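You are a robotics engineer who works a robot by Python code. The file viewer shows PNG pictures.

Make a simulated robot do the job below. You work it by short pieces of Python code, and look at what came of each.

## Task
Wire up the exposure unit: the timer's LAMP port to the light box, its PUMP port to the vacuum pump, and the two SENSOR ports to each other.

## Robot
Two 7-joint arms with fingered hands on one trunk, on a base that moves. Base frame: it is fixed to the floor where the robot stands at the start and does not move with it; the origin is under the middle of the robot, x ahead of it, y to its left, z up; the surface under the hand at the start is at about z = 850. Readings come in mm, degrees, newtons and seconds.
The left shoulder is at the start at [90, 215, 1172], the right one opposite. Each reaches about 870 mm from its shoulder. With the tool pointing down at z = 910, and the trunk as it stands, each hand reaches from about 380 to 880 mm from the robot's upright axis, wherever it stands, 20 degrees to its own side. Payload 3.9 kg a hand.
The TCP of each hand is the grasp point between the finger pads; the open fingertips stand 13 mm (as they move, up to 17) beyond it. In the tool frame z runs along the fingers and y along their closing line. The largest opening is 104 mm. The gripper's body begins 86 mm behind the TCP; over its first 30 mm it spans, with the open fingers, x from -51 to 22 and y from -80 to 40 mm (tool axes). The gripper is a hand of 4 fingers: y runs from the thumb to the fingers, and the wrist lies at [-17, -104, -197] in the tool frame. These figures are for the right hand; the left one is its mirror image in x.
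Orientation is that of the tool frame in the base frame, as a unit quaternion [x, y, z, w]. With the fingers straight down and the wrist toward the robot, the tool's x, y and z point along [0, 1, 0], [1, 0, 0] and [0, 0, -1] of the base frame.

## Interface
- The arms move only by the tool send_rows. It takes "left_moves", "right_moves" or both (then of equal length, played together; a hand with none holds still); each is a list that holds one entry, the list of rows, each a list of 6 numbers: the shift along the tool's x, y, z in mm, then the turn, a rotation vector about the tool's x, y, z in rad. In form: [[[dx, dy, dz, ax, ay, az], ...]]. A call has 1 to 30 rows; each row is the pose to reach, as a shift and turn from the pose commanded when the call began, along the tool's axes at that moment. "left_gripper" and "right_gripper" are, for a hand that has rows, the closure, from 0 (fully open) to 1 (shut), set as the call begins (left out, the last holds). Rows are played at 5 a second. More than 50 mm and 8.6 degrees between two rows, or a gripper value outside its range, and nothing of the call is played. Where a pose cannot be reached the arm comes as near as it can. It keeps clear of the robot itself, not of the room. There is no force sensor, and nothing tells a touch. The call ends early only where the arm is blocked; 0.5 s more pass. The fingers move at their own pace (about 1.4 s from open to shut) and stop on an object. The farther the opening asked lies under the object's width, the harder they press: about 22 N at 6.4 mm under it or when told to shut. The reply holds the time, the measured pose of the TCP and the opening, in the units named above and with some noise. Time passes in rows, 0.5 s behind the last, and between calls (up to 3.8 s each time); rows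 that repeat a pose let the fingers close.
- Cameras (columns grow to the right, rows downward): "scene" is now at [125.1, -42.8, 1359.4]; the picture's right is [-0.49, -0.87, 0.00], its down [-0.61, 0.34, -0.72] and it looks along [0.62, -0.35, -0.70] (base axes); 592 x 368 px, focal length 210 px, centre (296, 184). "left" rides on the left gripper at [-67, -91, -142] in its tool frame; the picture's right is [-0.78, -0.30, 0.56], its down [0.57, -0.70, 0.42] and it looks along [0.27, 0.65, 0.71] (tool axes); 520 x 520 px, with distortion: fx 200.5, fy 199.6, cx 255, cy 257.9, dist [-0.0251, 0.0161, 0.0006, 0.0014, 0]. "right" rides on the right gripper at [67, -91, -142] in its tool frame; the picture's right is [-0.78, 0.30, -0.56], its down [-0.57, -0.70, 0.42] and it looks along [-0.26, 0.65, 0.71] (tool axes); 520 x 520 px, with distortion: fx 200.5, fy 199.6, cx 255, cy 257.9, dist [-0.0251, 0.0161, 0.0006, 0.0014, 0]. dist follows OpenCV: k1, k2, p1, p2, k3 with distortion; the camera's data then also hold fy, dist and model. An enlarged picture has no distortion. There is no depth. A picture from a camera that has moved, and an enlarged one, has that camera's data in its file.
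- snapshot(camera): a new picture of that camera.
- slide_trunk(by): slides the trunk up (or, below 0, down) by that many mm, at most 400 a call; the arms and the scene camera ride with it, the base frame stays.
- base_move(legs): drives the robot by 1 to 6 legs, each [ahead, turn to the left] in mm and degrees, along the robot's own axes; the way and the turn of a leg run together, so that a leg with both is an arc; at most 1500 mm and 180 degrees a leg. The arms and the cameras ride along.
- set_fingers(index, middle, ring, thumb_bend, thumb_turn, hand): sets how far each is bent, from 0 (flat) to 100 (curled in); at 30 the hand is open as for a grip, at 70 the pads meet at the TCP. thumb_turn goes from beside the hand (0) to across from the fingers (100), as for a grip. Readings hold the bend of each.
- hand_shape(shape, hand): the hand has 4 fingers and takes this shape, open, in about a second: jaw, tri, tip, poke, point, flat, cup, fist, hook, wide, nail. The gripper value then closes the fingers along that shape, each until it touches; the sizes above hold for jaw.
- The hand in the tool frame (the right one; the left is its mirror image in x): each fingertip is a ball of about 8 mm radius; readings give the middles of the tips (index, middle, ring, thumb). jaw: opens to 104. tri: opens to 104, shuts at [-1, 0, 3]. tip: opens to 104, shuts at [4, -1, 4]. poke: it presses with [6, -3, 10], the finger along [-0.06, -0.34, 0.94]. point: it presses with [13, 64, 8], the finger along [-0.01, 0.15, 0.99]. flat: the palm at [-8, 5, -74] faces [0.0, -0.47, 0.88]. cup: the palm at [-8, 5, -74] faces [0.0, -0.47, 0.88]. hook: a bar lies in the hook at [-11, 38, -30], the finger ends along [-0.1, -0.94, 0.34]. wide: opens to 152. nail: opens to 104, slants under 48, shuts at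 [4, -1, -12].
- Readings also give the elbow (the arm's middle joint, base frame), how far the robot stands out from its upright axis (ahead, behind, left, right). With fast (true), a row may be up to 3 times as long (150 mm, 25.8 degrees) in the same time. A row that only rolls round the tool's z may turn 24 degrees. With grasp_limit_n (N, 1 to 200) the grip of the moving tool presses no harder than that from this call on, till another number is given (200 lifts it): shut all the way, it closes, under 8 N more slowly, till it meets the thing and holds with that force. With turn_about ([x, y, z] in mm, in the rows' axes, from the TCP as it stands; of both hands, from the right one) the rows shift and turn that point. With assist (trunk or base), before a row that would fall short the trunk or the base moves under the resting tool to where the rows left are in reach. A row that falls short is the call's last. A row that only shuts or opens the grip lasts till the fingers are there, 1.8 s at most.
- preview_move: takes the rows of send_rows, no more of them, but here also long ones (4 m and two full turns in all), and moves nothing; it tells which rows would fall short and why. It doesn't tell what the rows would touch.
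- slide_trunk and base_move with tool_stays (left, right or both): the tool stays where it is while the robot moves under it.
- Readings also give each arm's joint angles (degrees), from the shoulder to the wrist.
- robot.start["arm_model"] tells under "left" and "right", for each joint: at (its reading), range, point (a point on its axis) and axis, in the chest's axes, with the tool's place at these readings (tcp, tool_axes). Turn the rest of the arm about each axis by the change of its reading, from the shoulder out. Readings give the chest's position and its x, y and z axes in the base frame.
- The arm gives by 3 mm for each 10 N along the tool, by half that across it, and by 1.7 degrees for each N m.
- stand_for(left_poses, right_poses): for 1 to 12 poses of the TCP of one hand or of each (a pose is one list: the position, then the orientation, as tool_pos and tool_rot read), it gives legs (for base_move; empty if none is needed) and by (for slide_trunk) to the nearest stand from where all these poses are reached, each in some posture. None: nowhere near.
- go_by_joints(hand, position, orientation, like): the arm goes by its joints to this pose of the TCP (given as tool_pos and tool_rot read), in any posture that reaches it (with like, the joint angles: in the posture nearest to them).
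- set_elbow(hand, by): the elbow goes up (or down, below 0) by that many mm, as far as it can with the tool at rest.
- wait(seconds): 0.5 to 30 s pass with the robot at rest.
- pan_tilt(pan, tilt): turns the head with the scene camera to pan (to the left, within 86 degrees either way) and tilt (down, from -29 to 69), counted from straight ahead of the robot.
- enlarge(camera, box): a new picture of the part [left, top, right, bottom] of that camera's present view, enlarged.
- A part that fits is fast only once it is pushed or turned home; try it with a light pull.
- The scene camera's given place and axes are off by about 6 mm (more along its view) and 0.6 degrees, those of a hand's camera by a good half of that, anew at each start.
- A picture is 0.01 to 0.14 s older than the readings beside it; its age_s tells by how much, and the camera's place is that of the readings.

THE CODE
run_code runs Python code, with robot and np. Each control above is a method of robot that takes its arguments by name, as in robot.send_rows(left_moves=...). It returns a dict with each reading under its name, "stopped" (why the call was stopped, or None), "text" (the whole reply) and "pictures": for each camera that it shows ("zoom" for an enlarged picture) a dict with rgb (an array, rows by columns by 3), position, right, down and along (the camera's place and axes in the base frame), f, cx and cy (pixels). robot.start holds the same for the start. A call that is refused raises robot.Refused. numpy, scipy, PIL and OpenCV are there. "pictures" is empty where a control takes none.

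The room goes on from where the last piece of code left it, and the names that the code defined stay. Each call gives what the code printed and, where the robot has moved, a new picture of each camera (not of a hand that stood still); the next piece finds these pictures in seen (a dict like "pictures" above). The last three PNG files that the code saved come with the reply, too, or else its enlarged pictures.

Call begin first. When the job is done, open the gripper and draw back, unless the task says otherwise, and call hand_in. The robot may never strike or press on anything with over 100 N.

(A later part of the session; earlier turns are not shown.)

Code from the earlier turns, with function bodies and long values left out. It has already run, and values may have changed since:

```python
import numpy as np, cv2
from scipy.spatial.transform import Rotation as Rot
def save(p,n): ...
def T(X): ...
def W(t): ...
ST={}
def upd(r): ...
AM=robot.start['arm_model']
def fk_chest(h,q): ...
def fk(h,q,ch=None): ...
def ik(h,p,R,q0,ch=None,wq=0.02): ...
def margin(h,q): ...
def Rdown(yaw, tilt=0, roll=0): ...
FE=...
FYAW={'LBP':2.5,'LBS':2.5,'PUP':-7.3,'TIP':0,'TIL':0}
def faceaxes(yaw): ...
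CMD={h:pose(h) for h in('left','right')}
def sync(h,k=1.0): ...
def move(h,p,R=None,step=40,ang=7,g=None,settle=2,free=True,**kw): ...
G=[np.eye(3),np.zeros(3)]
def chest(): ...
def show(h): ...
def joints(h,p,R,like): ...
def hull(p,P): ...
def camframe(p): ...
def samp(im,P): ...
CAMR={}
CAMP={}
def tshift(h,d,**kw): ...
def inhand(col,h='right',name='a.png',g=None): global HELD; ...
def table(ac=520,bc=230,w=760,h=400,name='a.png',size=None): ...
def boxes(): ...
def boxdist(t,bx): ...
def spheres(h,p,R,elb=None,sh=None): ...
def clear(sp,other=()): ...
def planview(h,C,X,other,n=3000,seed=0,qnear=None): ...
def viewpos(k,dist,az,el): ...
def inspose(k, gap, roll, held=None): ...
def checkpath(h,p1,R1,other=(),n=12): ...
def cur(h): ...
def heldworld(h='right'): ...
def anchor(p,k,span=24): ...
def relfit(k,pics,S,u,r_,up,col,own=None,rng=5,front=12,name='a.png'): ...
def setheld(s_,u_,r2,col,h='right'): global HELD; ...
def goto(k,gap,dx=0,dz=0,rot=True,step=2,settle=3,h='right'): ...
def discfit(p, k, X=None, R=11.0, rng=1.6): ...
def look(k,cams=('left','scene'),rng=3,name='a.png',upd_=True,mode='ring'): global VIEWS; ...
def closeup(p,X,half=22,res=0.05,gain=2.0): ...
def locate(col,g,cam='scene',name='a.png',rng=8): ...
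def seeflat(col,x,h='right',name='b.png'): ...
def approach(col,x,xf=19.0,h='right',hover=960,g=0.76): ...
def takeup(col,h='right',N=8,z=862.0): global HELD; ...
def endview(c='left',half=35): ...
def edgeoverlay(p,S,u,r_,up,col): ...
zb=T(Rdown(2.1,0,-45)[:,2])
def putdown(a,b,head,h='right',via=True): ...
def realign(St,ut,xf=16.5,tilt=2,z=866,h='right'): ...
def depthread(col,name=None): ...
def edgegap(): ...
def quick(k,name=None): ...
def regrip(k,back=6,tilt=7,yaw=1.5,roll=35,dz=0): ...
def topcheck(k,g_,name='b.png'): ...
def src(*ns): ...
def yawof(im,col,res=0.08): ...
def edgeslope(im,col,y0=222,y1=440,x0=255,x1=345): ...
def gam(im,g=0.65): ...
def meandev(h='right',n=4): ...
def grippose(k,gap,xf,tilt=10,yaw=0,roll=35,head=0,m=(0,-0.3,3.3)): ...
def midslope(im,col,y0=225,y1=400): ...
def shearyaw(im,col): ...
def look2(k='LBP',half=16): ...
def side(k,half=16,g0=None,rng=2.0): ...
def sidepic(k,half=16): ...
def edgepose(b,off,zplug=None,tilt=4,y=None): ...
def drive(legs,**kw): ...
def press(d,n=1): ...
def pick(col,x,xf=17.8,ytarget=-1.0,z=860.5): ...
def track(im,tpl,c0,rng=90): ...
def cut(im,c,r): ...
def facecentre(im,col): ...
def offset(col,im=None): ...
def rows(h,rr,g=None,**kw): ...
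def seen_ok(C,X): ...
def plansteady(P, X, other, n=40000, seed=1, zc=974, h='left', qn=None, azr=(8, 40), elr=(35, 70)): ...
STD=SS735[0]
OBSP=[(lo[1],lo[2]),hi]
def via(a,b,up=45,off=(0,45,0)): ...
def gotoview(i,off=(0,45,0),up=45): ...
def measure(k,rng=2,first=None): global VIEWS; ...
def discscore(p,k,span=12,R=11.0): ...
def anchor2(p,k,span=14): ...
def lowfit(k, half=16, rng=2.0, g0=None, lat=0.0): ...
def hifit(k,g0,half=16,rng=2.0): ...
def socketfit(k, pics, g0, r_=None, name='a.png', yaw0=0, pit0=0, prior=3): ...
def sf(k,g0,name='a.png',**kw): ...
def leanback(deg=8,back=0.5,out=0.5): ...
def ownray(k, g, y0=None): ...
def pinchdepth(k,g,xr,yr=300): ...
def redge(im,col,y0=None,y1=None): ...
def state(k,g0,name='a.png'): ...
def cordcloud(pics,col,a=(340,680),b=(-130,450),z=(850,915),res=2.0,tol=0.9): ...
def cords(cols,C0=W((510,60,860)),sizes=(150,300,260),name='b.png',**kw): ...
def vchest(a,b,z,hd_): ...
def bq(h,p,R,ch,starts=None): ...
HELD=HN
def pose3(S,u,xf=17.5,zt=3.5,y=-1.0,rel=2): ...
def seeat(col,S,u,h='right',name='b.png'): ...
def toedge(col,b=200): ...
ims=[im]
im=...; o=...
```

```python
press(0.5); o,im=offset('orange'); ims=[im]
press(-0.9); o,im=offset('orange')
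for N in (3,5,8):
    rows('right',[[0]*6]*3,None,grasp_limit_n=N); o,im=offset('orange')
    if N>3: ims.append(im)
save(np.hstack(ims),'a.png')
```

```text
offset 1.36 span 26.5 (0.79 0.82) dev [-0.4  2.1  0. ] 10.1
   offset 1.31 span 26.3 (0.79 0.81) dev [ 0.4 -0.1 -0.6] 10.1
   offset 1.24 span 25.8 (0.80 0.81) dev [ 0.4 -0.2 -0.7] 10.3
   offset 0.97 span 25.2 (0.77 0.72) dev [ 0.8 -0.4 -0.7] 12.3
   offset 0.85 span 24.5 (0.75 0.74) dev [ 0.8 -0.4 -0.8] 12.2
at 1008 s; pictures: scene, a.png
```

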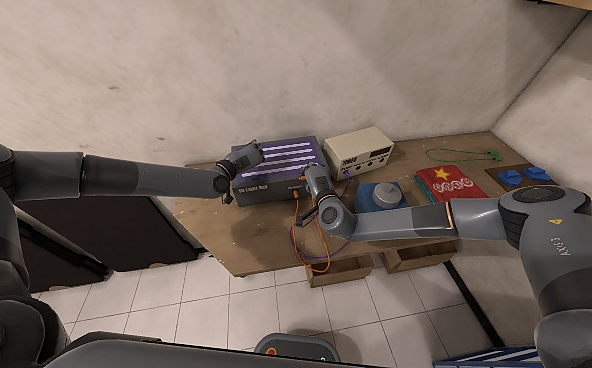

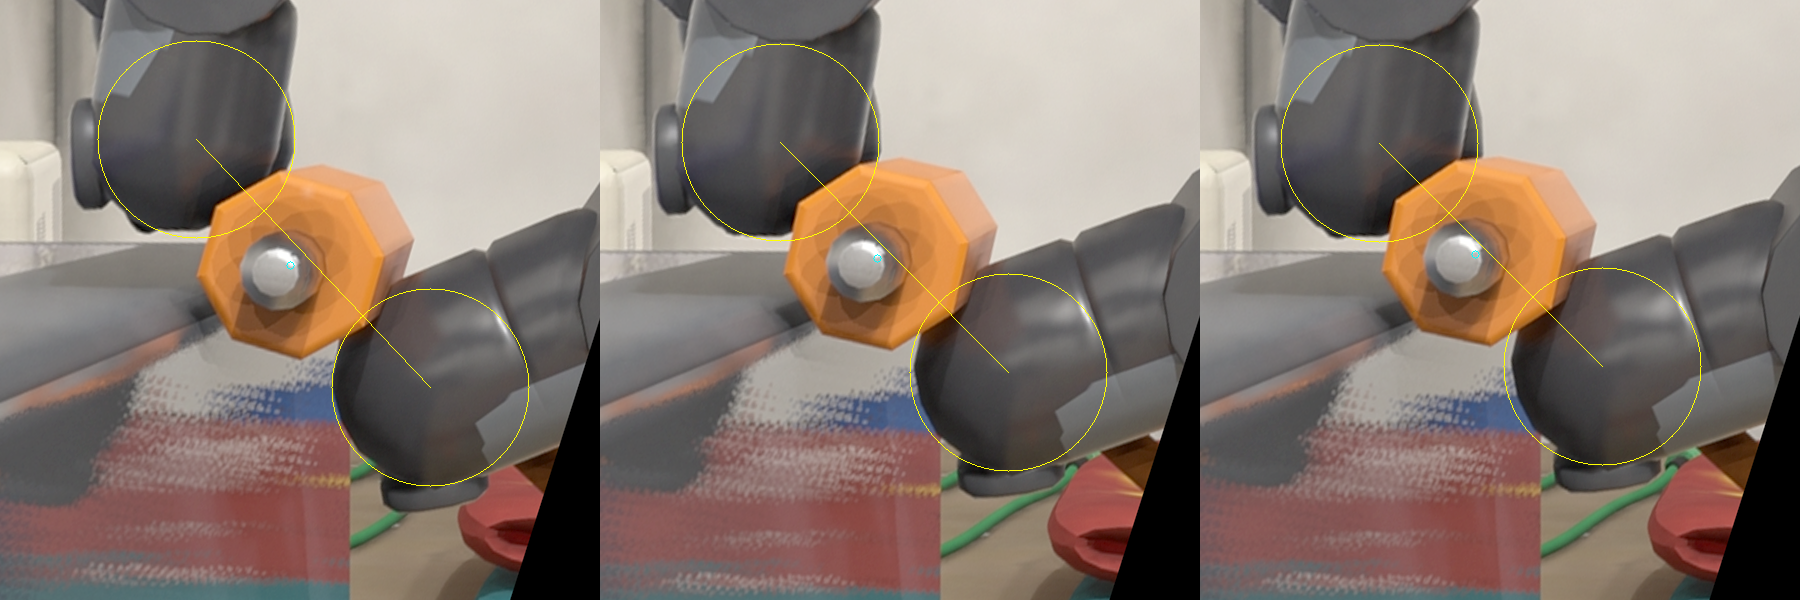

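```python
ims=[]
for N in (12,17,200):
    rows('right',[[0]*6]*3,None,grasp_limit_n=N); o,im=offset('orange'); ims.append(im)
    if o<-0.3: break
save(np.hstack(ims),'a.png'); depthread('orange',name='b.png')
```

```text
offset 0.92 span 24.4 (0.78 0.81) dev [ 0.5 -0.2 -0.6] 9.9
   offset 0.79 span 23.6 (0.71 0.84) dev [ 0.6 -0.3 -0.7] 10.1
   offset 0.85 span 23.3 (0.67 0.85) dev [ 0.7 -0.3 -0.7] 10.1
 fit n [83] med 0.05 
plug in tool [17.5 -2.3  3.7] [0.999, -0.038, -0.011] xf 17.5 roll -8
  mid [-0.  -1.6  3.9] z if y=-1.7: 3.8 tips [[8.2, 10.3, 4.3], [-10.9, 11.6, 4.8], [-0.9, -14.3, 2.4]] 10.1 dev [ 0.7 -0.3 -0.7]
at 1010 s; pictures: scene, a.png, b.png
```

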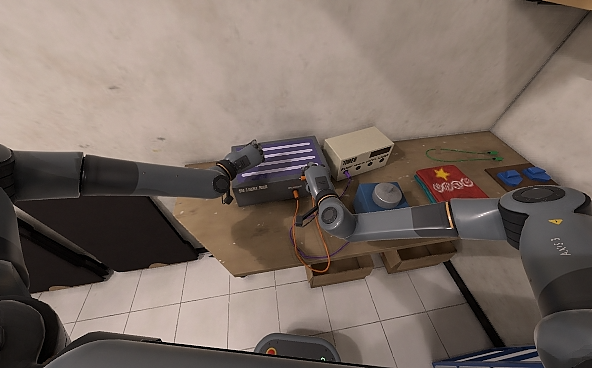

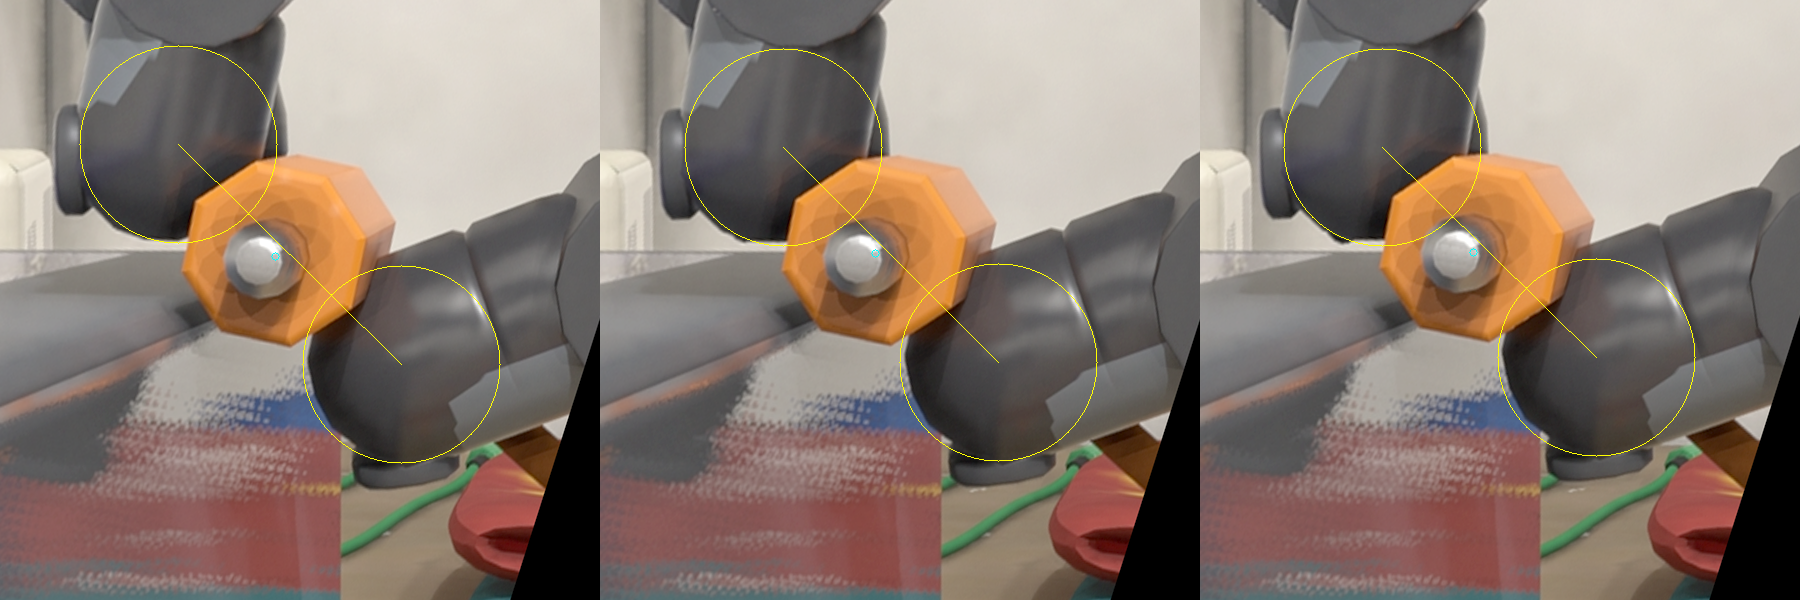

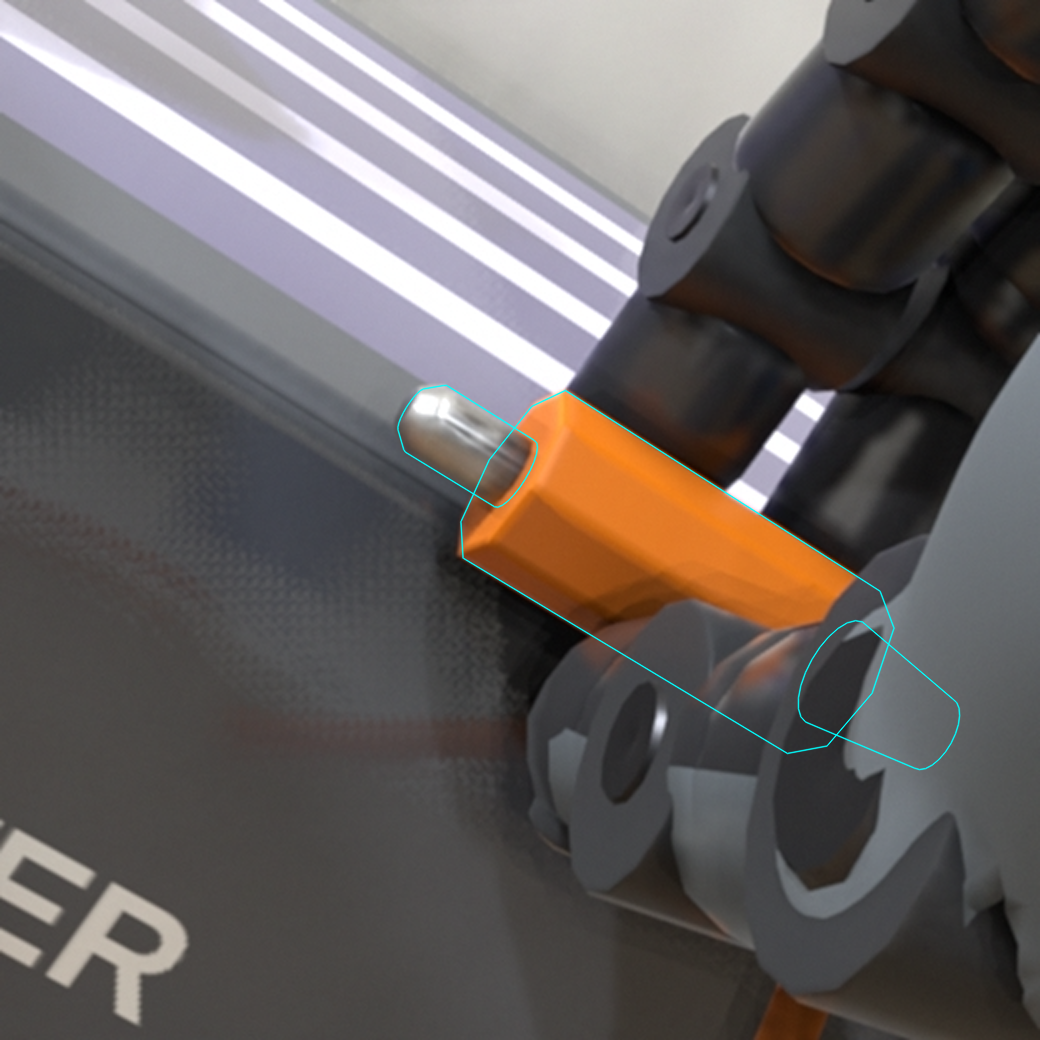

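```python
press(-12); p,R=CMD['right']; move('right',p-W(zb)*50,R,step=15,settle=1)
pl,Rl=CMD['left']; print(checkpath('left',pl+W((-120,220,90)),Rl,cur('right')))
move('left',pl+W((-20,60,60)),Rl,step=25,settle=0); move('left',pl+W((-120,220,90)),Rl,step=30,settle=1); show('left'); show('right')
_chest=chest; VCH=[None]
def chest(): return VCH[0] or _chest()
print(HELD); print(np.round(T(STD[0])) if 'STD' in globals() else None, STD[1] if 'STD' in globals() else None)
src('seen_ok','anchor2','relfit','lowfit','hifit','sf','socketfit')
```

```text
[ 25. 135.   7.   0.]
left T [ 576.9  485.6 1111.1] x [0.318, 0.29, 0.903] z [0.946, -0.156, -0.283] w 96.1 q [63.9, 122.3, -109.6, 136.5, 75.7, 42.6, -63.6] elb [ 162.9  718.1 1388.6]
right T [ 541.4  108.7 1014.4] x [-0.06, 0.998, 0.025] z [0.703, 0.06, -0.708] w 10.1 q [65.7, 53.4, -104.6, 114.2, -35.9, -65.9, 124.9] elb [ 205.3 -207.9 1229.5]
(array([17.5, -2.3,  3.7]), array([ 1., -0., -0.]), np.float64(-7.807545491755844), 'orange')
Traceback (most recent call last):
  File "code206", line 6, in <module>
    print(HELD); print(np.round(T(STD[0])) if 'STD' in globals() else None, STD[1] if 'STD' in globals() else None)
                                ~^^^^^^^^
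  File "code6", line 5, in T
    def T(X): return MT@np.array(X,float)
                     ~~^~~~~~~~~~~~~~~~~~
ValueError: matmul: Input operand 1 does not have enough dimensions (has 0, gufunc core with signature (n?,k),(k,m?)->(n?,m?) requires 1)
at 1017 s; pictures: scene, right, left
```

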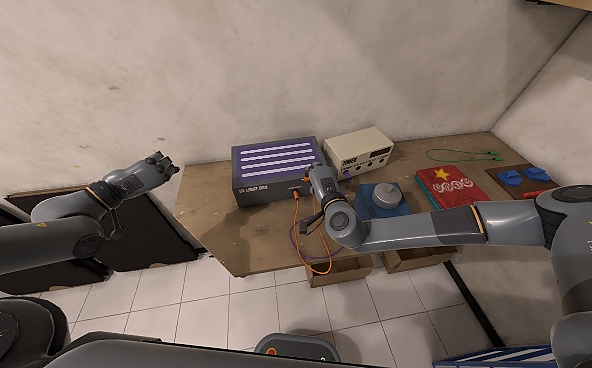

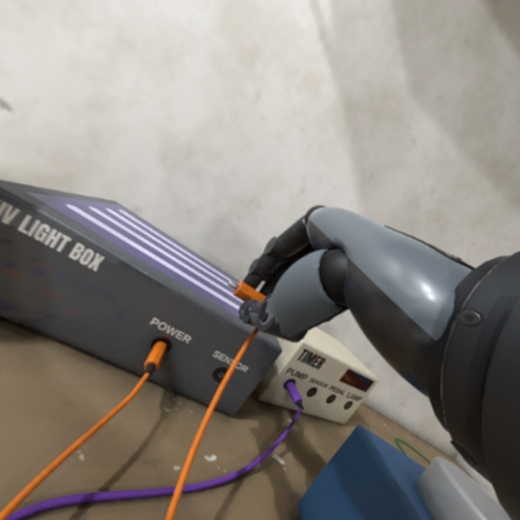

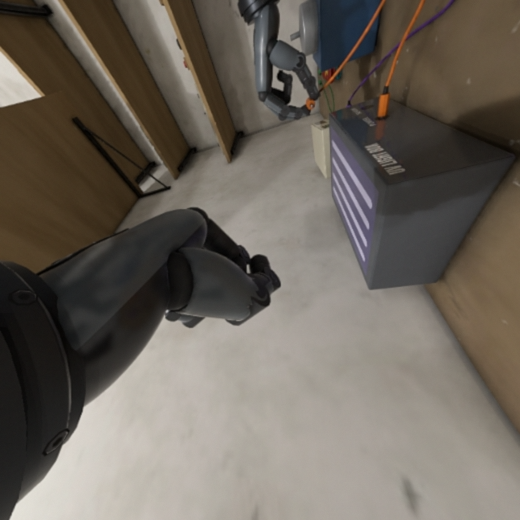

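```python
print(T(STD[1]),T(STD[2][:,2]*100),STD[3:]); print([(T(o[0]),T(o[1][:,2]*100)) for o in OBSP])
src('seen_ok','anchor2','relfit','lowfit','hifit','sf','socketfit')
```

```text
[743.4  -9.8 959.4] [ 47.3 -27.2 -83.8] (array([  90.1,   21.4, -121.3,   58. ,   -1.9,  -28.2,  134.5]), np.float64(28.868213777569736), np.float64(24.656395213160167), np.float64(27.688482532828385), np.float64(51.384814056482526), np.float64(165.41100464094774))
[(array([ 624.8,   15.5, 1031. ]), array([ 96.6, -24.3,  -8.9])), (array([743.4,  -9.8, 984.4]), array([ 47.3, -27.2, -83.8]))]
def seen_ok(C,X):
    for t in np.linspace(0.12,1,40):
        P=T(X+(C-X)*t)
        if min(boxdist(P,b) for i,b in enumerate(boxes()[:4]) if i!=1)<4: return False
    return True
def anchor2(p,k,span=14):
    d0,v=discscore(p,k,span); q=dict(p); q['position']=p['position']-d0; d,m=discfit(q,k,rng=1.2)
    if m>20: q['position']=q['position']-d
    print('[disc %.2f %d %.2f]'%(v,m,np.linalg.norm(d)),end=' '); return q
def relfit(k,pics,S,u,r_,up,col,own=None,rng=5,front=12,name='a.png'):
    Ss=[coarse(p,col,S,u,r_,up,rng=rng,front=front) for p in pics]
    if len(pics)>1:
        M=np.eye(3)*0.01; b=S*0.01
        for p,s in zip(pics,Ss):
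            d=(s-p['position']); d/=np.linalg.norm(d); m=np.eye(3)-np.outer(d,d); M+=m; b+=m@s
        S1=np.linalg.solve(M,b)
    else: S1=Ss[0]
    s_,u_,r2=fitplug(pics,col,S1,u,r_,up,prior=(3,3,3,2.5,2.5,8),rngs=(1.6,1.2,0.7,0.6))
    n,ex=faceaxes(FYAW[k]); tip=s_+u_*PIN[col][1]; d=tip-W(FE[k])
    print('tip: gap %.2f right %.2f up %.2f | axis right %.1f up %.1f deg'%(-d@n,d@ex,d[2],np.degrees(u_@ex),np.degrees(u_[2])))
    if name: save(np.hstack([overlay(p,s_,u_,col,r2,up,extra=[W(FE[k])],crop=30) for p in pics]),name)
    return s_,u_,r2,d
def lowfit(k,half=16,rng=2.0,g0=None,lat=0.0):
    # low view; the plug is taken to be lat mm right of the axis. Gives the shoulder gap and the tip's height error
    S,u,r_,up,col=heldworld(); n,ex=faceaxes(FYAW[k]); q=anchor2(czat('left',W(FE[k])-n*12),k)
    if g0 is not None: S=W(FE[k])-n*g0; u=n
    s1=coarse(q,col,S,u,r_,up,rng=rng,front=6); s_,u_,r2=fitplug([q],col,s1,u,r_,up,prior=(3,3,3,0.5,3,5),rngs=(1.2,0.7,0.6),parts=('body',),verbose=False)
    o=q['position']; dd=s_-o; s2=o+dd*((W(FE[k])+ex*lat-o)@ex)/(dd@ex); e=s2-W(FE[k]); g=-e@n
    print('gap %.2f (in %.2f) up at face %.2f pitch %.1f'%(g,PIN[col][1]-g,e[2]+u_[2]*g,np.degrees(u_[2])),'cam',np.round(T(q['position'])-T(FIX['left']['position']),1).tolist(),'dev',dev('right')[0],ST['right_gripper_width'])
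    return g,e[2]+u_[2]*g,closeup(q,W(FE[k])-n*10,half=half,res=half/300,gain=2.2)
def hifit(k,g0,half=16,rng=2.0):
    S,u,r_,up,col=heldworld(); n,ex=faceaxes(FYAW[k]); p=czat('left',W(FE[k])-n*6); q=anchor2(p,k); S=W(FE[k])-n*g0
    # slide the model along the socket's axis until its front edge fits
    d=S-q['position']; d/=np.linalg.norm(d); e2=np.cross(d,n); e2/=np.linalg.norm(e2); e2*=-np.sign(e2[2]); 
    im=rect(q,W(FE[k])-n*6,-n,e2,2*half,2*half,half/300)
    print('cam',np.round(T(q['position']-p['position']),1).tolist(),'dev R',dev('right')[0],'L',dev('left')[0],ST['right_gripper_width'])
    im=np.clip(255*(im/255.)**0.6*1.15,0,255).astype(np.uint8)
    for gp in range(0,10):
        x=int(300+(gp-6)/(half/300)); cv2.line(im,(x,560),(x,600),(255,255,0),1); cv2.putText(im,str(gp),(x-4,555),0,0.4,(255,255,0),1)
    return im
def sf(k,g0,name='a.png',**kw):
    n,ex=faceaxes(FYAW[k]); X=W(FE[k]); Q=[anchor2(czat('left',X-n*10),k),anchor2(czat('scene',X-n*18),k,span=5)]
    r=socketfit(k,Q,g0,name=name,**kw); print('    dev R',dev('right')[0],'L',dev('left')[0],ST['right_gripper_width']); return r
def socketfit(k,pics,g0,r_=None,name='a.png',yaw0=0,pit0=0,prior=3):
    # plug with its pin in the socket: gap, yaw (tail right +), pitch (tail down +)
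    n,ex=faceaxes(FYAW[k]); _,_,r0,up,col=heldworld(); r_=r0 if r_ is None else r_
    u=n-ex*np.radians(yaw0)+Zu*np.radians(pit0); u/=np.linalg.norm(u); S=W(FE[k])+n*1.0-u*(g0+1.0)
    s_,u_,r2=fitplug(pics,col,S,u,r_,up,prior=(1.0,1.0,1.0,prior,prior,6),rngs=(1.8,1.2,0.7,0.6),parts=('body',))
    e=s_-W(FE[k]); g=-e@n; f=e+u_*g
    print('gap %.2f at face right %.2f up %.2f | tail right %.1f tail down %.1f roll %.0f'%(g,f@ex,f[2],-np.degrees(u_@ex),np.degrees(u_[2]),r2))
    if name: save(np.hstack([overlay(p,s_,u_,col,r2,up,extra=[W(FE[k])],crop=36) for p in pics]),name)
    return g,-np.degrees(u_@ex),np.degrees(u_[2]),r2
at 1017 s; pictures: none, as the robot has not moved
```

```python
VCH[0]=None; ch=vchest(0,90,1240,-10); VCH[0]=ch
try:
    pI,RI=inspose('TIL',5,35); e,m_,qI=bq('right',pI,RI,ch); print(e,m_,qI); oth=spheres('right',pI,RI,fk('right',qI)[2][3]); print(clear(oth[1:]))
    X=W(FE['TIL']); nT_,exT=faceaxes(12.7)
    for d,az,el in [(240,15,14),(200,18,16),(170,22,16)]:
        C=viewpos('TIL',d,az,el); print(T(C)); o=planview('left',C,X,oth,qnear=[50,70,-70,90,30,30,10])
    for off in (60,100,140):
        P=X+nT_*60-exT*off; P[2]=974; print('P',T(P)); o=plansteady(P,X,oth,n=20000,qn=[50,70,-70,90,30,30,10])
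finally: VCH[0]=None
```

```text
0.0023398065315282136 36.0070069833867 [ 72.8  34.3 -76.   45.4  85.8 -79.   93.8]
(np.float64(-8.463110832383045), 999)
[577.9 -23.9 956.5]
0 candidates
[588.  -64.8 953.5]
0 candidates
[593.1 -95.8 945.3]
0 candidates
P [ 731.5 -158.4  974. ]
79
[ 727.9 -138.4  958. ] z [0.04, -0.28, -0.96] y [0.87, -0.45, 0.17] [ 72.  16. -71.  53.  51. -36.  50.] [ 43.  55.  19.  55. 237.]
[ 746.2 -139.4  961.6] z [0.3, -0.29, -0.91] y [0.48, -0.78, 0.41] [ 74.  19. -80.  53.  64. -14.  15.] [ 35.  54.  12.  40. 234.]
[ 729.9 -136.5  959.5] z [0.05, -0.21, -0.98] y [0.84, -0.52, 0.16] [ 74.  15. -72.  51.  54. -37.  44.] [ 48.  51.  19.  55. 236.]
[ 731.5 -136.4  959.5] z [0.24, -0.19, -0.95] y [0.85, -0.43, 0.3] [ 66.  14. -67.  57.  23. -41.  61.] [ 40.  51.  30.  52. 219.]
[ 743.5 -129.9  974. ] z [0.59, 0.14, -0.8] y [0.61, -0.73, 0.32] [ 68.  12. -74.  54.   6. -43.  46.] [ 33.  34.  35.  40. 197.]
P [ 722.7 -119.4  974. ]
179
[719.1 -99.4 958. ] z [0.04, -0.28, -0.96] y [0.87, -0.45, 0.17] [ 68.  25. -71.  66.  47. -38.  54.] [ 43.  92.  14.  48. 261.]
[ 702.7 -115.5  958.1] z [0.12, -0.42, -0.9] y [0.94, 0.35, -0.04] [ 62.  12. -61.  64.  22. -67. 107.] [ 43.  38.  21.  64. 243.]
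[746.  -99.3 992.3] z [0.66, 0.42, -0.61] y [0.22, -0.9, -0.38] [ 85.  11. -88.  51.  52. -50. -14.] [ 75.  30.  19.  42. 250.]
[727.6 -88.7 974.4] z [0.42, 0.29, -0.86] y [0.77, -0.61, 0.18] [ 72.  16. -77.  62.  20. -59.  47.] [ 45.  61.  35.  44. 217.]
[737.1 -91.4 976.3] z [0.47, 0.21, -0.86] y [0.53, -0.84, 0.09] [ 75.  21. -81.  64.  35. -44.  27.] [ 59.  61.  22.  41. 243.]
P [713.9 -80.4 974. ]
201
[736.1 -60.2 994.7] z [0.69, 0.47, -0.55] y [0.27, -0.87, -0.41] [ 84.  20. -91.  66.  44. -55.  -6.] [ 69.  67.  18.  37. 273.]
[696.5 -75.4 956.4] z [0.07, -0.55, -0.83] y [0.99, 0.13, -0.01] [ 52.  24. -56.  79.  22. -54.  96.] [ 34. 121.  12.  49. 280.]
[697.5 -80.5 955.3] z [0.33, -0.42, -0.85] y [0.86, 0.5, 0.08] [ 50.  11. -54.  72.  -1. -72. 115.] [ 33.  66.  23.  55. 247.]
[694.2 -61.  966.4] z [-0.14, -0.04, -0.99] y [0.99, 0.04, -0.14] [ 76.  19. -73.  62.  52. -72.  76.] [ 72.  54.  14.  61. 253.]
[710.3 -60.4 958. ] z [0.04, -0.28, -0.96] y [0.87, -0.45, 0.17] [ 65.  33. -71.  76.  46. -38.  56.] [ 48. 128.  12.  42. 288.]
at 1017 s; pictures: none, as the robot has not moved
```

```python
VCH[0]=ch
try:
    for d,az,el in [(220,20,20),(190,20,20),(220,25,24),(260,12,18)]:
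        C=viewpos('TIL',d,az,el); print((d,az,el),T(C),seen_ok(C,X)); o=planview('left',C,X,oth,qnear=[60,40,-70,80,60,20,0])
finally: VCH[0]=None
def simlegs(legs,c=None):
    c0,Rc=chest(); a,b,z=T(c0); h_=np.degrees(np.arctan2(*T(Rc[:,0])[[1,0]])); out=[]
    # the chest stands off the upright axis
    ax=T(G[0]@np.r_[ST['robot x, y, heading'][:2],0]+G[1])[:2]; off=Rot.from_euler('z',-h_,degrees=True).apply([a-ax[0],b-ax[1],0])
    for d,t in legs:
        for i in range(4):
            m=np.radians(h_+t/8); ax=ax+d/4*np.array([np.cos(m),np.sin(m)]); h_+=t/4
            o=Rot.from_euler('z',h_,degrees=True).apply(off); out.append((ax[0]+o[0],ax[1]+o[1],z,h_,ax[0],ax[1]))
    return out,off
legs=[[0,35],[-110,0],[0,-45],[110,0],[0,45],[-110,0],[0,-45],[110,0],[0,15]]
pts,off=simlegs(legs); print(off,np.round(pts[-1]))
pH,RH=W((490,20,1040)),Rdown(-25,2,-10)
for pt in pts[3::4]:
    e,m_,q=bq('right',pH,RH,vchest(*pt[:4])); print(np.round(pt[:4]),round(e),round(m_),q.round())
```

```text
(220, 20, 20) [574.5 -56.2 973.6] True
0 candidates
(190, 20, 20) [589.7 -79.9 963.4] True
0 candidates
(220, 25, 24) [563.2 -71.1 987.9] True
0 candidates
(260, 12, 18) [582.8  -5.5 978.7] True
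0 candidates
[1.8 2.1 0. ] [  -5.   85. 1280.  -10.   -7.   83.]
[   1.  254. 1280.   20.] 6 0 [ -6. -23.  10. 144. -35. -83.  10.]
[-103.  215. 1280.   20.] 0 10 [ -5.  70. -13. 134.  16. -89.  89.]
[-101.  214. 1280.  -25.] 0 38 [ 73.  31. -80.  99.  29. -77.  93.]
[  -1.  168. 1280.  -25.] 0 23 [ 83.  37. -93. 121.  32. -85. 113.]
[  -3.  170. 1280.   20.] 0 3 [-12.  -2. -13. 141. -39. -94.  38.]
[-106.  131. 1280.   20.] 0 13 [  14.   56.  -28.  130.    9. -102.   88.]
[-104.  130. 1280.  -25.] 0 37 [ 85.  21. -90.  94.  37. -78. 104.]
[  -4.   84. 1280.  -25.] 0 30 [ 96.  22. -98. 114.  42. -85. 124.]
[  -5.   85. 1280.  -10.] 0 16 [ 77.  39. -89. 125.  32. -99. 120.]
at 1017 s; pictures: none, as the robot has not moved
```

```python
def planview2(k,other,dr=(180,330),azr=(8,34),elr=(8,26),n=60000,seed=0,qn=(60,40,-70,80,60,20,0),cmin=14,Rnear=None,h='left',top=6):
    rs=np.random.RandomState(seed); Rs=Rot.random(n,random_state=rs).as_matrix(); X=W(FE[k]); nn,ex=faceaxes(FYAW[k]); sh=fk(h,ST[h+'_joint angles'])[2][1]; Cs=[]
    for i in range(600):
        prm=(rs.uniform(*dr),rs.uniform(*azr),rs.uniform(*elr)); C=viewpos(k,*prm)
        if clear([(C,32)],other)[0]>cmin and seen_ok(C,X) and seen_ok(C,X-nn*20): Cs.append((C,prm))
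    print(len(Cs),'camera places'); cand=[]
    for R in Rs:
        C,prm=Cs[rs.randint(len(Cs))]; d=(X-C)/np.linalg.norm(X-C); dc=(R@CAMR[h]).T@d
        if dc[2]<0.68: continue
        u=255+200*dc[0]/dc[2]; v=258+200*dc[1]/dc[2]
        if not(60<u<470 and 60<v<470) or not(u>325 or v<165): continue
        p=C-R@CAMP[h]; sp=spheres(h,p,R)
        if np.linalg.norm(sp[4][0]-sh)>620 or min(s[0][2]-s[1] for s in sp)<880: continue
        c,e=clear(sp,other)
        if c<cmin or e<25: continue
        cand.append((prm[0]/40+prm[2]/5+(0 if Rnear is None else 2*Rot.from_matrix(Rnear.T@R).magnitude()),p,R,prm))
    cand.sort(key=lambda c:c[0]); out=[]
    for s,p,R,prm in cand[:60]:
        q,e=ik(h,p,R,qn)
        if e>1: continue
        c,e2=clear(spheres(h,p,R,fk(h,q)[2][3]),other)
        if c>cmin and e2>25: out.append((min(margin(h,q),25)/8-s,p,R,q,c,e2,prm))
    out.sort(key=lambda o:-o[0]); print(len(cand),'candidates')
    for o in out[:top]: print(' ',T(o[1]),'z',np.round(T(o[2][:,2]),2).tolist(),'y',np.round(T(o[2][:,1]),2).tolist(),o[3].round(),'clear %.0f %.0f'%o[4:6],np.round(o[6]))
    return out
VCH[0]=ch
try:
    P=X+nT_*60-exT*100; P[2]=974; oS=plansteady(P,X,oth,n=30000,qn=[70,20,-70,60,40,-40,50],elr=(48,70),azr=(12,40))
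    oL=planview2('TIL',oth,Rnear=oS[0][2])
finally: VCH[0]=None
legs=[[0,25],[-100,0],[0,-45],[118,0],[0,45],[-100,0],[0,-45],[118,0],[0,25]]
pts,off=simlegs(legs); pH,RH=W((510,10,1040)),Rdown(-25,2,-10)
for pt in pts[3::4]:
    e,m_,q=bq('right',pH,RH,vchest(*pt[:4])); print(np.round(pt[:4]),round(e),round(m_),q.round())
```

```text
125
[719.1 -99.4 958. ] z [0.04, -0.28, -0.96] y [0.87, -0.45, 0.17] [ 66.  24. -67.  66.  46. -40.  51.] [ 43.  92.  14.  48. 261.]
[ 702.7 -115.5  958.1] z [0.12, -0.42, -0.9] y [0.94, 0.35, -0.04] [ 62.  12. -61.  64.  22. -67. 106.] [ 43.  38.  21.  64. 243.]
[716.2 -94.3 963.9] z [0.07, -0.01, -1.0] y [0.93, -0.36, 0.07] [ 72.  18. -71.  61.  41. -57.  57.] [ 62.  65.  25.  55. 241.]
[ 714.4 -101.5  957.5] z [0.25, -0.2, -0.95] y [0.96, -0.08, 0.28] [ 61.  18. -67.  68.  13. -57.  86.] [ 37.  63.  32.  52. 228.]
[721.1 -97.4 959.5] z [0.05, -0.21, -0.98] y [0.84, -0.52, 0.16] [ 68.  23. -68.  65.  48. -41.  46.] [ 48.  88.  15.  48. 260.]
246 camera places
328 candidates
  [629.8 -86.9 996.9] z [0.71, -0.58, -0.39] y [-0.1, -0.63, 0.77] [ 54.  44. -76. 100. 105.  30. -70.] clear 14 123 [317.  25.  10.]
  [ 655.8 -137.9 1018.9] z [0.87, -0.48, -0.15] y [-0.41, -0.85, 0.33] [ 35.  19. -49.  83.  16.   4. -46.] clear 15 63 [262.  19.  12.]
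  [ 679.5  -69.6 1034.8] z [0.95, -0.28, -0.13] y [-0.18, -0.83, 0.52] [ 20.   7. -32.  88.   8.   2. -51.] clear 22 115 [285.  18.  11.]
  [ 642.  -103.6 1034.8] z [0.95, -0.29, -0.1] y [-0.22, -0.88, 0.43] [ 17.   3. -35.  90.  -1.  -1. -52.] clear 25 88 [283.  26.  11.]
  [ 663.9  -70.  1027.8] z [1.0, 0.05, -0.08] y [0.07, -0.96, 0.28] [ 44.  29. -67.  82. -62. -40.  43.] clear 22 106 [283.  26.  11.]
  [ 595.8 -141.8 1029. ] z [0.65, -0.74, -0.16] y [-0.54, -0.6, 0.59] [ 45.  33. -68.  89.  40.  25. -39.] clear 15 78 [287.  24.  10.]
[   1.  253. 1280.   10.] 0 2 [ -9.  52. -12. 142.   4. -92.  72.]
[ -97.  236. 1280.   10.] 0 19 [ 13.  60. -25. 125.  15. -88.  80.]
[ -96.  234. 1280.  -35.] 0 42 [ 80.  19. -84.  85.  34. -67.  88.]
[   1.  167. 1280.  -35.] 0 35 [ 84.  24. -91. 109.  32. -79. 105.]
[  -0.  168. 1280.   10.] 0 11 [ -1.   5. -19. 133. -32. -97.  43.]
[ -99.  150. 1280.   10.] 0 21 [ 15.   5. -13. 113. -27. -94.  44.]
[ -97.  149. 1280.  -35.] 0 33 [ 92.  10. -94.  82.  42. -67. 100.]
[  -0.   82. 1280.  -35.] 0 34 [ 96.  11. -95. 102.  41. -80. 115.]
[  -1.   83. 1280.  -10.] 0 18 [ 76.  40. -88. 123.  32. -97. 118.]
at 1017 s; pictures: none, as the robot has not moved
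```

```python
pl,Rl=CMD['left']; Rp=Rot.from_euler('z',35,degrees=True).as_matrix()@Rl; pp=W((470,720,1120))
c=checkpath('left',pp,Rp,cur('right')); print(c)
if c[3]<1 and c[2]>3: move('left',pp,Rp,step=35,settle=1)
show('left')
pH,RH=W((535,10,1050)),Rdown(-25,2,-10); c=checkpath('right',pH,RH,cur('left')); print(c)
if c[3]<1 and c[0]>0: move('right',pH,RH,step=15,ang=4,settle=2)
show('right'); depthread('orange')
```

```text
[180. 314.   0.   0.]
left T [ 576.9  485.6 1111.1] x [0.318, 0.29, 0.903] z [0.946, -0.156, -0.283] w 96.1 q [63.9, 122.3, -109.6, 136.5, 75.7, 42.6, -63.6] elb [ 162.9  718.1 1388.6]
[ 64. 295.  18.   0.]
right T [ 533.2    7.8 1050.3] x [0.421, 0.906, 0.036] z [0.175, -0.042, -0.984] w 8.5 q [78.0, 63.8, -92.5, 125.5, 30.2, -73.8, 107.0] elb [ 192.9 -224.2 1306.8]
 fit n [98] med 0.03 
plug in tool [17.1 -1.4  5.4] [1.0, -0.02, -0.005] xf 17.1 roll -11
  mid [ 0.  -1.1  5.5] z if y=-1.8: 4.4 tips [[8.2, 10.3, 4.3], [-11.3, 10.4, 4.0], [0.3, -13.9, 2.7]] 8.5 dev [-1.2 -1.6  0.2]
at 1019 s; pictures: scene, right, 2266_zoom.png
```

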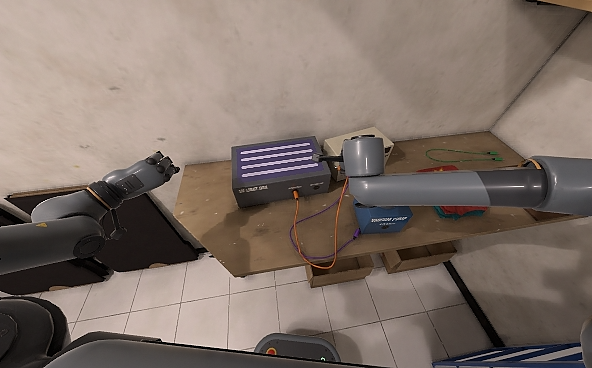

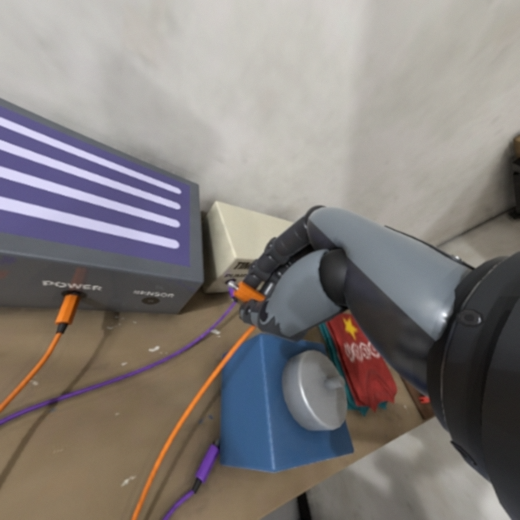

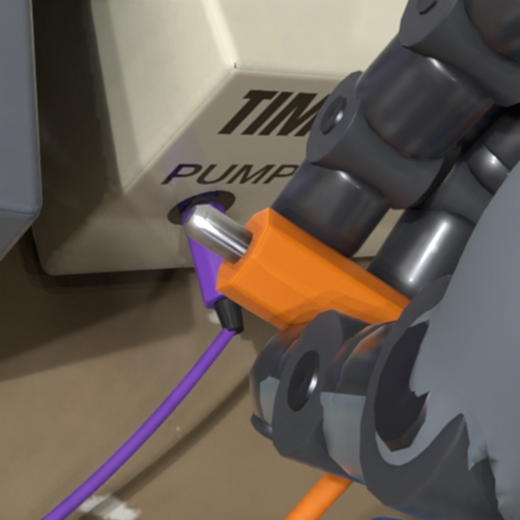

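```python
upd(robot.set_elbow(hand='left',by=-250)); sync('left'); show('left')
pl,Rl=CMD['left']
for ang,pp in [(25,W((470,720,1120))),(20,W((500,700,1120))),(10,W((520,680,1120)))]:
    Rp=Rot.from_euler('z',ang,degrees=True).as_matrix()@Rl; c=checkpath('left',pp,Rp,cur('right')); print(c)
    if c[3]<1 and c[2]>3: move('left',pp,Rp,step=35,settle=1); break
show('left')
```

```text
left T [ 577.5  485.4 1110.1] x [0.316, 0.289, 0.903] z [0.947, -0.156, -0.282] w 96.1 q [102.6, 129.2, -146.1, 134.1, 61.8, 33.5, -57.8] elb [ 130.2  728.7 1342.7]
[179. 326.   0.   0.]
[179. 325.   0.   0.]
[179. 324.   3.   0.]
left T [ 577.5  485.4 1110.1] x [0.316, 0.289, 0.903] z [0.947, -0.156, -0.282] w 96.1 q [102.6, 129.2, -146.1, 134.1, 61.8, 33.5, -57.8] elb [ 130.2  728.7 1342.7]
at 1021 s; pictures: scene
```

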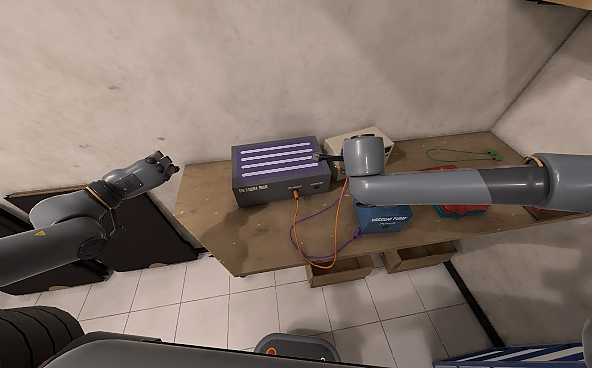

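```python
def jcheck(h,q1,other=(),n=20):
    q0=np.array(ST[h+'_joint angles']); w=[999,999]; P=[]
    for t in np.linspace(0,1,n+1):
        p,R,J=fk(h,q0+(np.array(q1)-q0)*t); c,e=clear(spheres(h,p,R,J[3]),other); w=[min(w[0],c),min(w[1],e)]; P.append(T(p))
    return np.round(w),np.round(np.array(P)[::5]).tolist()
for q in ([10,55,-20,90,-20,10,0],[0,60,-10,95,-20,10,0],[10,70,-30,100,-10,10,-10],[15,60,-35,105,-10,10,-10]):
    p,R,J=fk('left',q); print(q,T(p),np.round(T(R[:,2]),2).tolist(),T(J[3]),jcheck('left',q,cur('right')))
```

```text
[10, 55, -20, 90, -20, 10, 0] [ 759.9  410.7 1072. ] [0.97, -0.04, -0.22] [ 252.1  655.1 1112.8] (array([ 57., 181.]), [[577.0, 486.0, 1110.0], [625.0, 420.0, 1107.0], [655.0, 313.0, 1096.0], [698.0, 273.0, 1106.0], [760.0, 411.0, 1072.0]])
[0, 60, -10, 95, -20, 10, 0] [ 742.7  482.9 1099.2] [0.98, 0.05, -0.18] [ 215.8  684.6 1129.6] (array([ 75., 187.]), [[577.0, 486.0, 1110.0], [619.0, 421.0, 1110.0], [645.0, 321.0, 1102.0], [690.0, 304.0, 1119.0], [743.0, 483.0, 1099.0]])
[10, 70, -30, 100, -10, 10, -10] [ 713.6  384.  1064.9] [0.96, -0.16, -0.23] [ 251.   692.5 1173.1] (array([ 76., 206.]), [[577.0, 486.0, 1110.0], [612.0, 442.0, 1099.0], [635.0, 362.0, 1076.0], [664.0, 315.0, 1070.0], [714.0, 384.0, 1065.0]])
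[15, 60, -35, 105, -10, 10, -10] [ 667.7  261.4 1081.1] [0.91, -0.37, -0.21] [ 268.8  660.1 1133.3] (array([ 58., 122.]), [[577.0, 486.0, 1110.0], [601.0, 411.0, 1093.0], [603.0, 301.0, 1067.0], [612.0, 224.0, 1071.0], [668.0, 261.0, 1081.0]])
at 1021 s; pictures: none, as the robot has not moved
```

```python
for q in ([-25,65,0,100,-20,10,0],[-20,80,0,110,-20,10,0],[-15,70,-5,110,-20,20,0]):
    p,R,J=fk('left',q); print(q,T(p),np.round(T(R[:,2]),2).tolist(),T(J[3]),jcheck('left',q,cur('right')))
q=[-20,80,0,110,-20,10,0]; p,R,J=fk('left',q)
if jcheck('left',q,cur('right'))[0].min()>60:
    try: joints('left',p,R,q)
    except robot.Refused as e: print(e)
show('left')
```

```text
[-25, 65, 0, 100, -20, 10, 0] [ 655.9  592.5 1004.9] [0.92, 0.2, -0.35] [ 128.8  719.8 1163.7] (array([ 44., 220.]), [[577.0, 486.0, 1110.0], [602.0, 434.0, 1083.0], [612.0, 354.0, 1044.0], [644.0, 370.0, 1030.0], [656.0, 593.0, 1005.0]])
[-20, 80, 0, 110, -20, 10, 0] [ 668.3  484.2 1118.5] [0.98, -0.03, -0.19] [ 173.4  734.2 1227.6] (array([ 95., 206.]), [[577.0, 486.0, 1110.0], [598.0, 440.0, 1104.0], [605.0, 367.0, 1084.0], [629.0, 354.0, 1091.0], [668.0, 484.0, 1118.0]])
[-15, 70, -5, 110, -20, 20, 0] [ 641.9  424.2 1102. ] [0.95, -0.23, -0.21] [ 171.6  720.3 1176.5] (array([ 99., 148.]), [[577.0, 486.0, 1110.0], [592.0, 414.0, 1105.0], [581.0, 317.0, 1085.0], [594.0, 291.0, 1094.0], [642.0, 424.0, 1102.0]])
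left T [ 666.5  483.8 1117.2] x [0.183, -0.197, 0.963] z [0.981, -0.029, -0.193] w 96.1 q [-20.1, 80.0, 0.0, 110.1, -19.6, 10.1, -0.3] elb [ 174.2  736.3 1229.6]
at 1026 s; pictures: scene, left
```

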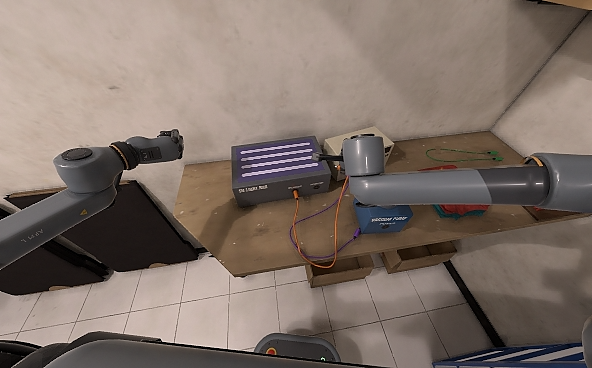

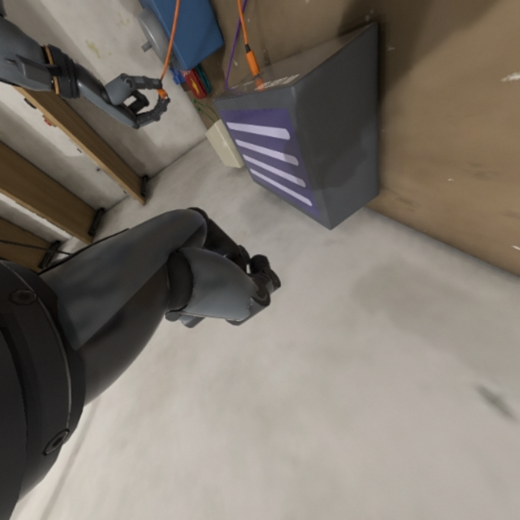

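```python
pl,Rl=CMD['left']; Rp=Rot.from_euler('z',22,degrees=True).as_matrix()@Rl; pp=W((530,700,1120)); c=checkpath('left',pp,Rp,cur('right')); print(c)
if c[3]<1 and c[2]>3: move('left',pp,Rp,step=35,settle=1)
show('left')
drive([[0,24],[-100,0]],tool_stays='right'); show('right'); show('left')
```

```text
[162. 332.   2.   0.]
left T [ 666.5  483.8 1117.2] x [0.183, -0.197, 0.963] z [0.981, -0.029, -0.193] w 96.1 q [-20.1, 80.0, 0.0, 110.1, -19.6, 10.1, -0.3] elb [ 174.2  736.3 1229.6]
[99.1, 236.7, -16.1] [   0.9  253.8 1278.9]
right T [ 533.3   11.2 1048.9] x [0.419, 0.907, 0.037] z [0.168, -0.038, -0.985] w 8.0 q [69.0, 98.5, -94.5, 142.3, 25.8, -71.4, 113.9] elb [ 211.5 -222.7 1347. ]
left T [ 540.6  708.4 1117.9] x [0.241, -0.118, 0.963] z [0.925, 0.33, -0.191] w 96.1 q [-20.1, 80.0, 0.0, 110.1, -19.7, 9.9, -0.2] elb [ -10.4  763.1 1231.7]
at 1031 s; pictures: scene, left
```

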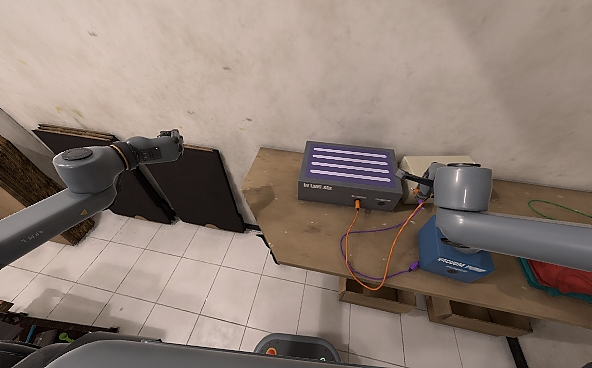

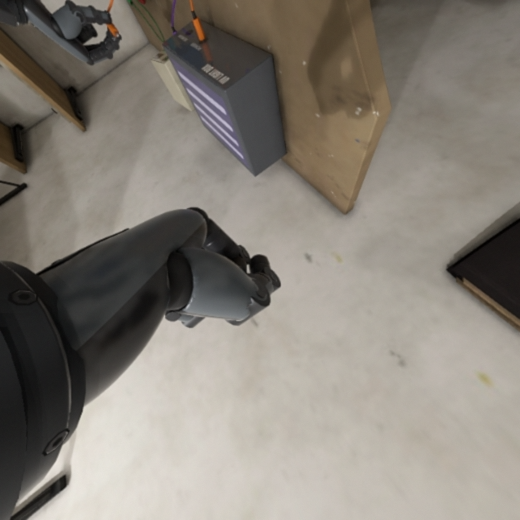

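```python
drive([[-95,0]],tool_stays='right'); show('right')
q=[-20,80,0,80,-20,10,0]; p,R,J=fk('left',q); print(T(p),jcheck('left',q,cur('right')))
joints('left',p,R,q); show('left')
drive([[0,-41]],tool_stays='right'); show('right'); show('left')
```

```text
[9.8, 259.5, -16.0] [ -96.3  241.7 1278.9]
right T [ 530.4   11.9 1050.5] x [0.415, 0.909, 0.036] z [0.17, -0.039, -0.985] w 8.2 q [71.4, 84.8, -90.2, 123.4, 33.4, -68.8, 107.4] elb [ 177.6 -210.  1328.3]
[ 382.8  979.3 1069.2] (array([251., 484.]), [[442.0, 698.0, 1118.0], [441.0, 770.0, 1101.0], [430.0, 841.0, 1088.0], [411.0, 912.0, 1077.0], [383.0, 979.0, 1069.0]])
left T [ 382.5  978.5 1069.3] x [0.41, -0.096, 0.907] z [0.63, 0.749, -0.205] w 96.1 q [-20.6, 80.6, -0.2, 80.7, -16.9, 9.5, -2.3] elb [-107.4  755.1 1232.1]
[9.1, 257.1, -57.2] [ -96.2  242.1 1286.1]
right T [ 528.8    5.8 1049.4] x [0.424, 0.905, 0.034] z [0.169, -0.042, -0.985] w 8.5 q [85.4, 18.1, -88.6, 79.7, 39.3, -61.7, 89.1] elb [  99.8 -136.8 1274.9]
left T [ 750.6  476.  1068.1] x [0.246, -0.344, 0.906] z [0.968, 0.145, -0.207] w 96.1 q [-19.5, 78.7, -0.2, 79.5, -21.5, 10.3, 0.3] elb [ 228.7  630.9 1229. ]
at 1045 s; pictures: scene, right, left
```

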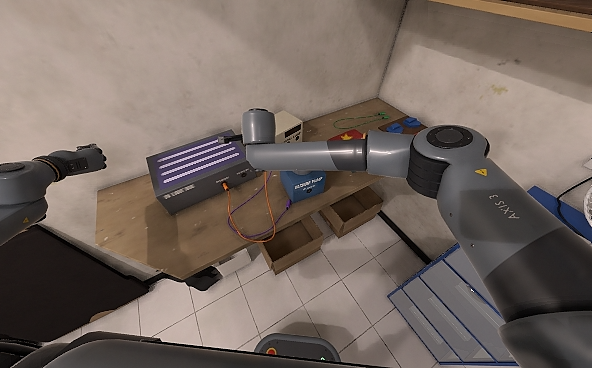

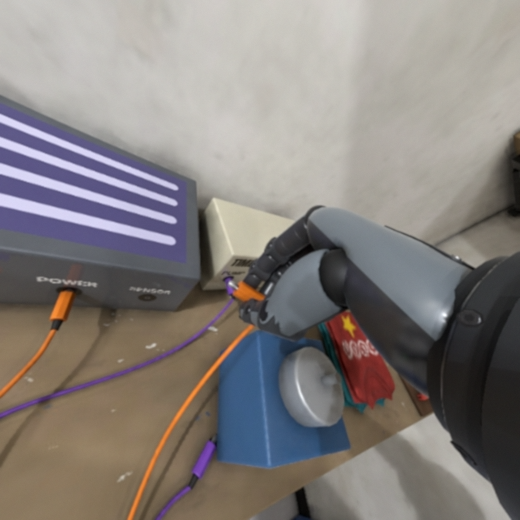

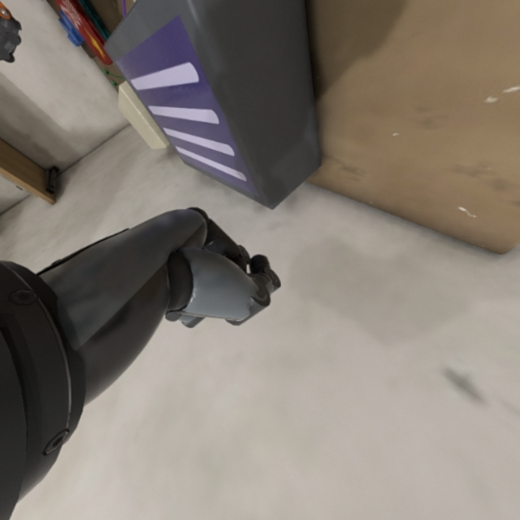

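```python
rs=np.random.RandomState(0); q0=np.array(ST['left_joint angles']); res=[]
for i in range(6000):
    q=q0+rs.randn(7)*np.array([25,25,35,25,10,15,5])
    if margin('left',q)<20: continue
    p,R,J=fk_chest('left',q); rr=max(np.linalg.norm(x[:2]) for x in [p,J[3],J[5]]); az=np.degrees(np.arctan2(p[1],p[0]))
    if rr<640 and 52<az<80 and p[2]>-150 and J[3][2]>-220 and np.linalg.norm(p[:2])>450: res.append((np.linalg.norm(q-q0),q,p,J[3]))
res.sort(key=lambda r:r[0])
for r in res[:5]: print(r[1].round(),r[2].round(),r[3].round(),jcheck('left',r[1],cur('right')))
print([np.round(r).tolist() for r in AM['left']['range']])
```

```text
[ 20.  79.  38. 104. -25. -10.  -6.] [376. 495. 487.] [140. 506. -22.] (array([ 42., 304.]), [[750.0, 476.0, 1069.0], [777.0, 401.0, 1265.0], [738.0, 367.0, 1467.0], [639.0, 379.0, 1645.0], [496.0, 431.0, 1773.0]])
[ 14.  66.  47. 107. -21.   8.   5.] [365. 513. 430.] [135. 494. -86.] (array([ 52., 302.]), [[750.0, 476.0, 1069.0], [766.0, 396.0, 1252.0], [723.0, 367.0, 1440.0], [628.0, 390.0, 1604.0], [497.0, 453.0, 1716.0]])
[ 37. 105.  24.  75. -22.   7.   0.] [331. 518. 623.] [103. 493. 107.] (array([ 20., 334.]), [[750.0, 476.0, 1069.0], [800.0, 420.0, 1300.0], [765.0, 398.0, 1539.0], [650.0, 416.0, 1753.0], [473.0, 476.0, 1909.0]])
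[ 11.  88.  51. 105. -12.  -1.   2.] [318. 420. 535.] [106. 511.  19.] (array([ 45., 317.]), [[750.0, 476.0, 1069.0], [773.0, 402.0, 1291.0], [714.0, 364.0, 1511.0], [585.0, 366.0, 1697.0], [405.0, 403.0, 1821.0]])
[ 41.  85.  29.  88. -23.  20.   0.] [345. 444. 563.] [165. 499.  35.] (array([ 37., 314.]), [[750.0, 476.0, 1069.0], [783.0, 383.0, 1289.0], [733.0, 339.0, 1516.0], [612.0, 348.0, 1713.0], [442.0, 408.0, 1849.0]])
[[-66.0, 170.0], [-23.0, 147.0], [-147.0, 147.0], [2.0, 144.0], [-164.0, 164.0], [-115.0, 115.0], [-172.0, 172.0]]
at 1045 s; pictures: none, as the robot has not moved
```

```python
pl,Rl=CMD['left']; pp=W((600,540,1080)); print(checkpath('left',pp,Rl,cur('right')))
ok=move('left',pp,Rl,step=35,settle=1); show('left')
if ok:
    drive([[117,0]],tool_stays='both'); show('right'); show('left')
```

```text
[ 79. 343.   6.   0.]
left T [ 597.5  538.2 1078.2] x [0.245, -0.344, 0.907] z [0.968, 0.142, -0.208] w 96.1 q [-60.4, 60.1, 32.9, 106.1, -28.0, 12.4, -2.9] elb [  76.5  673.7 1243.3]
[68.8, 164.9, -57.3] [  -1.2  174.4 1285.5]
right T [ 528.     5.  1049.6] x [0.424, 0.905, 0.034] z [0.169, -0.042, -0.985] w 8.5 q [83.5, 23.3, -89.0, 104.3, 33.0, -77.2, 101.6] elb [ 174.6 -233.9 1275.8]
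left T [ 595.1  539.2 1077.8] x [0.246, -0.344, 0.906] z [0.968, 0.145, -0.207] w 96.1 q [-66.7, 37.7, 42.7, 110.1, -41.4, 29.9, -1.2] elb [  61.1  583.1 1212.4]
at 1050 s; pictures: scene, left
```

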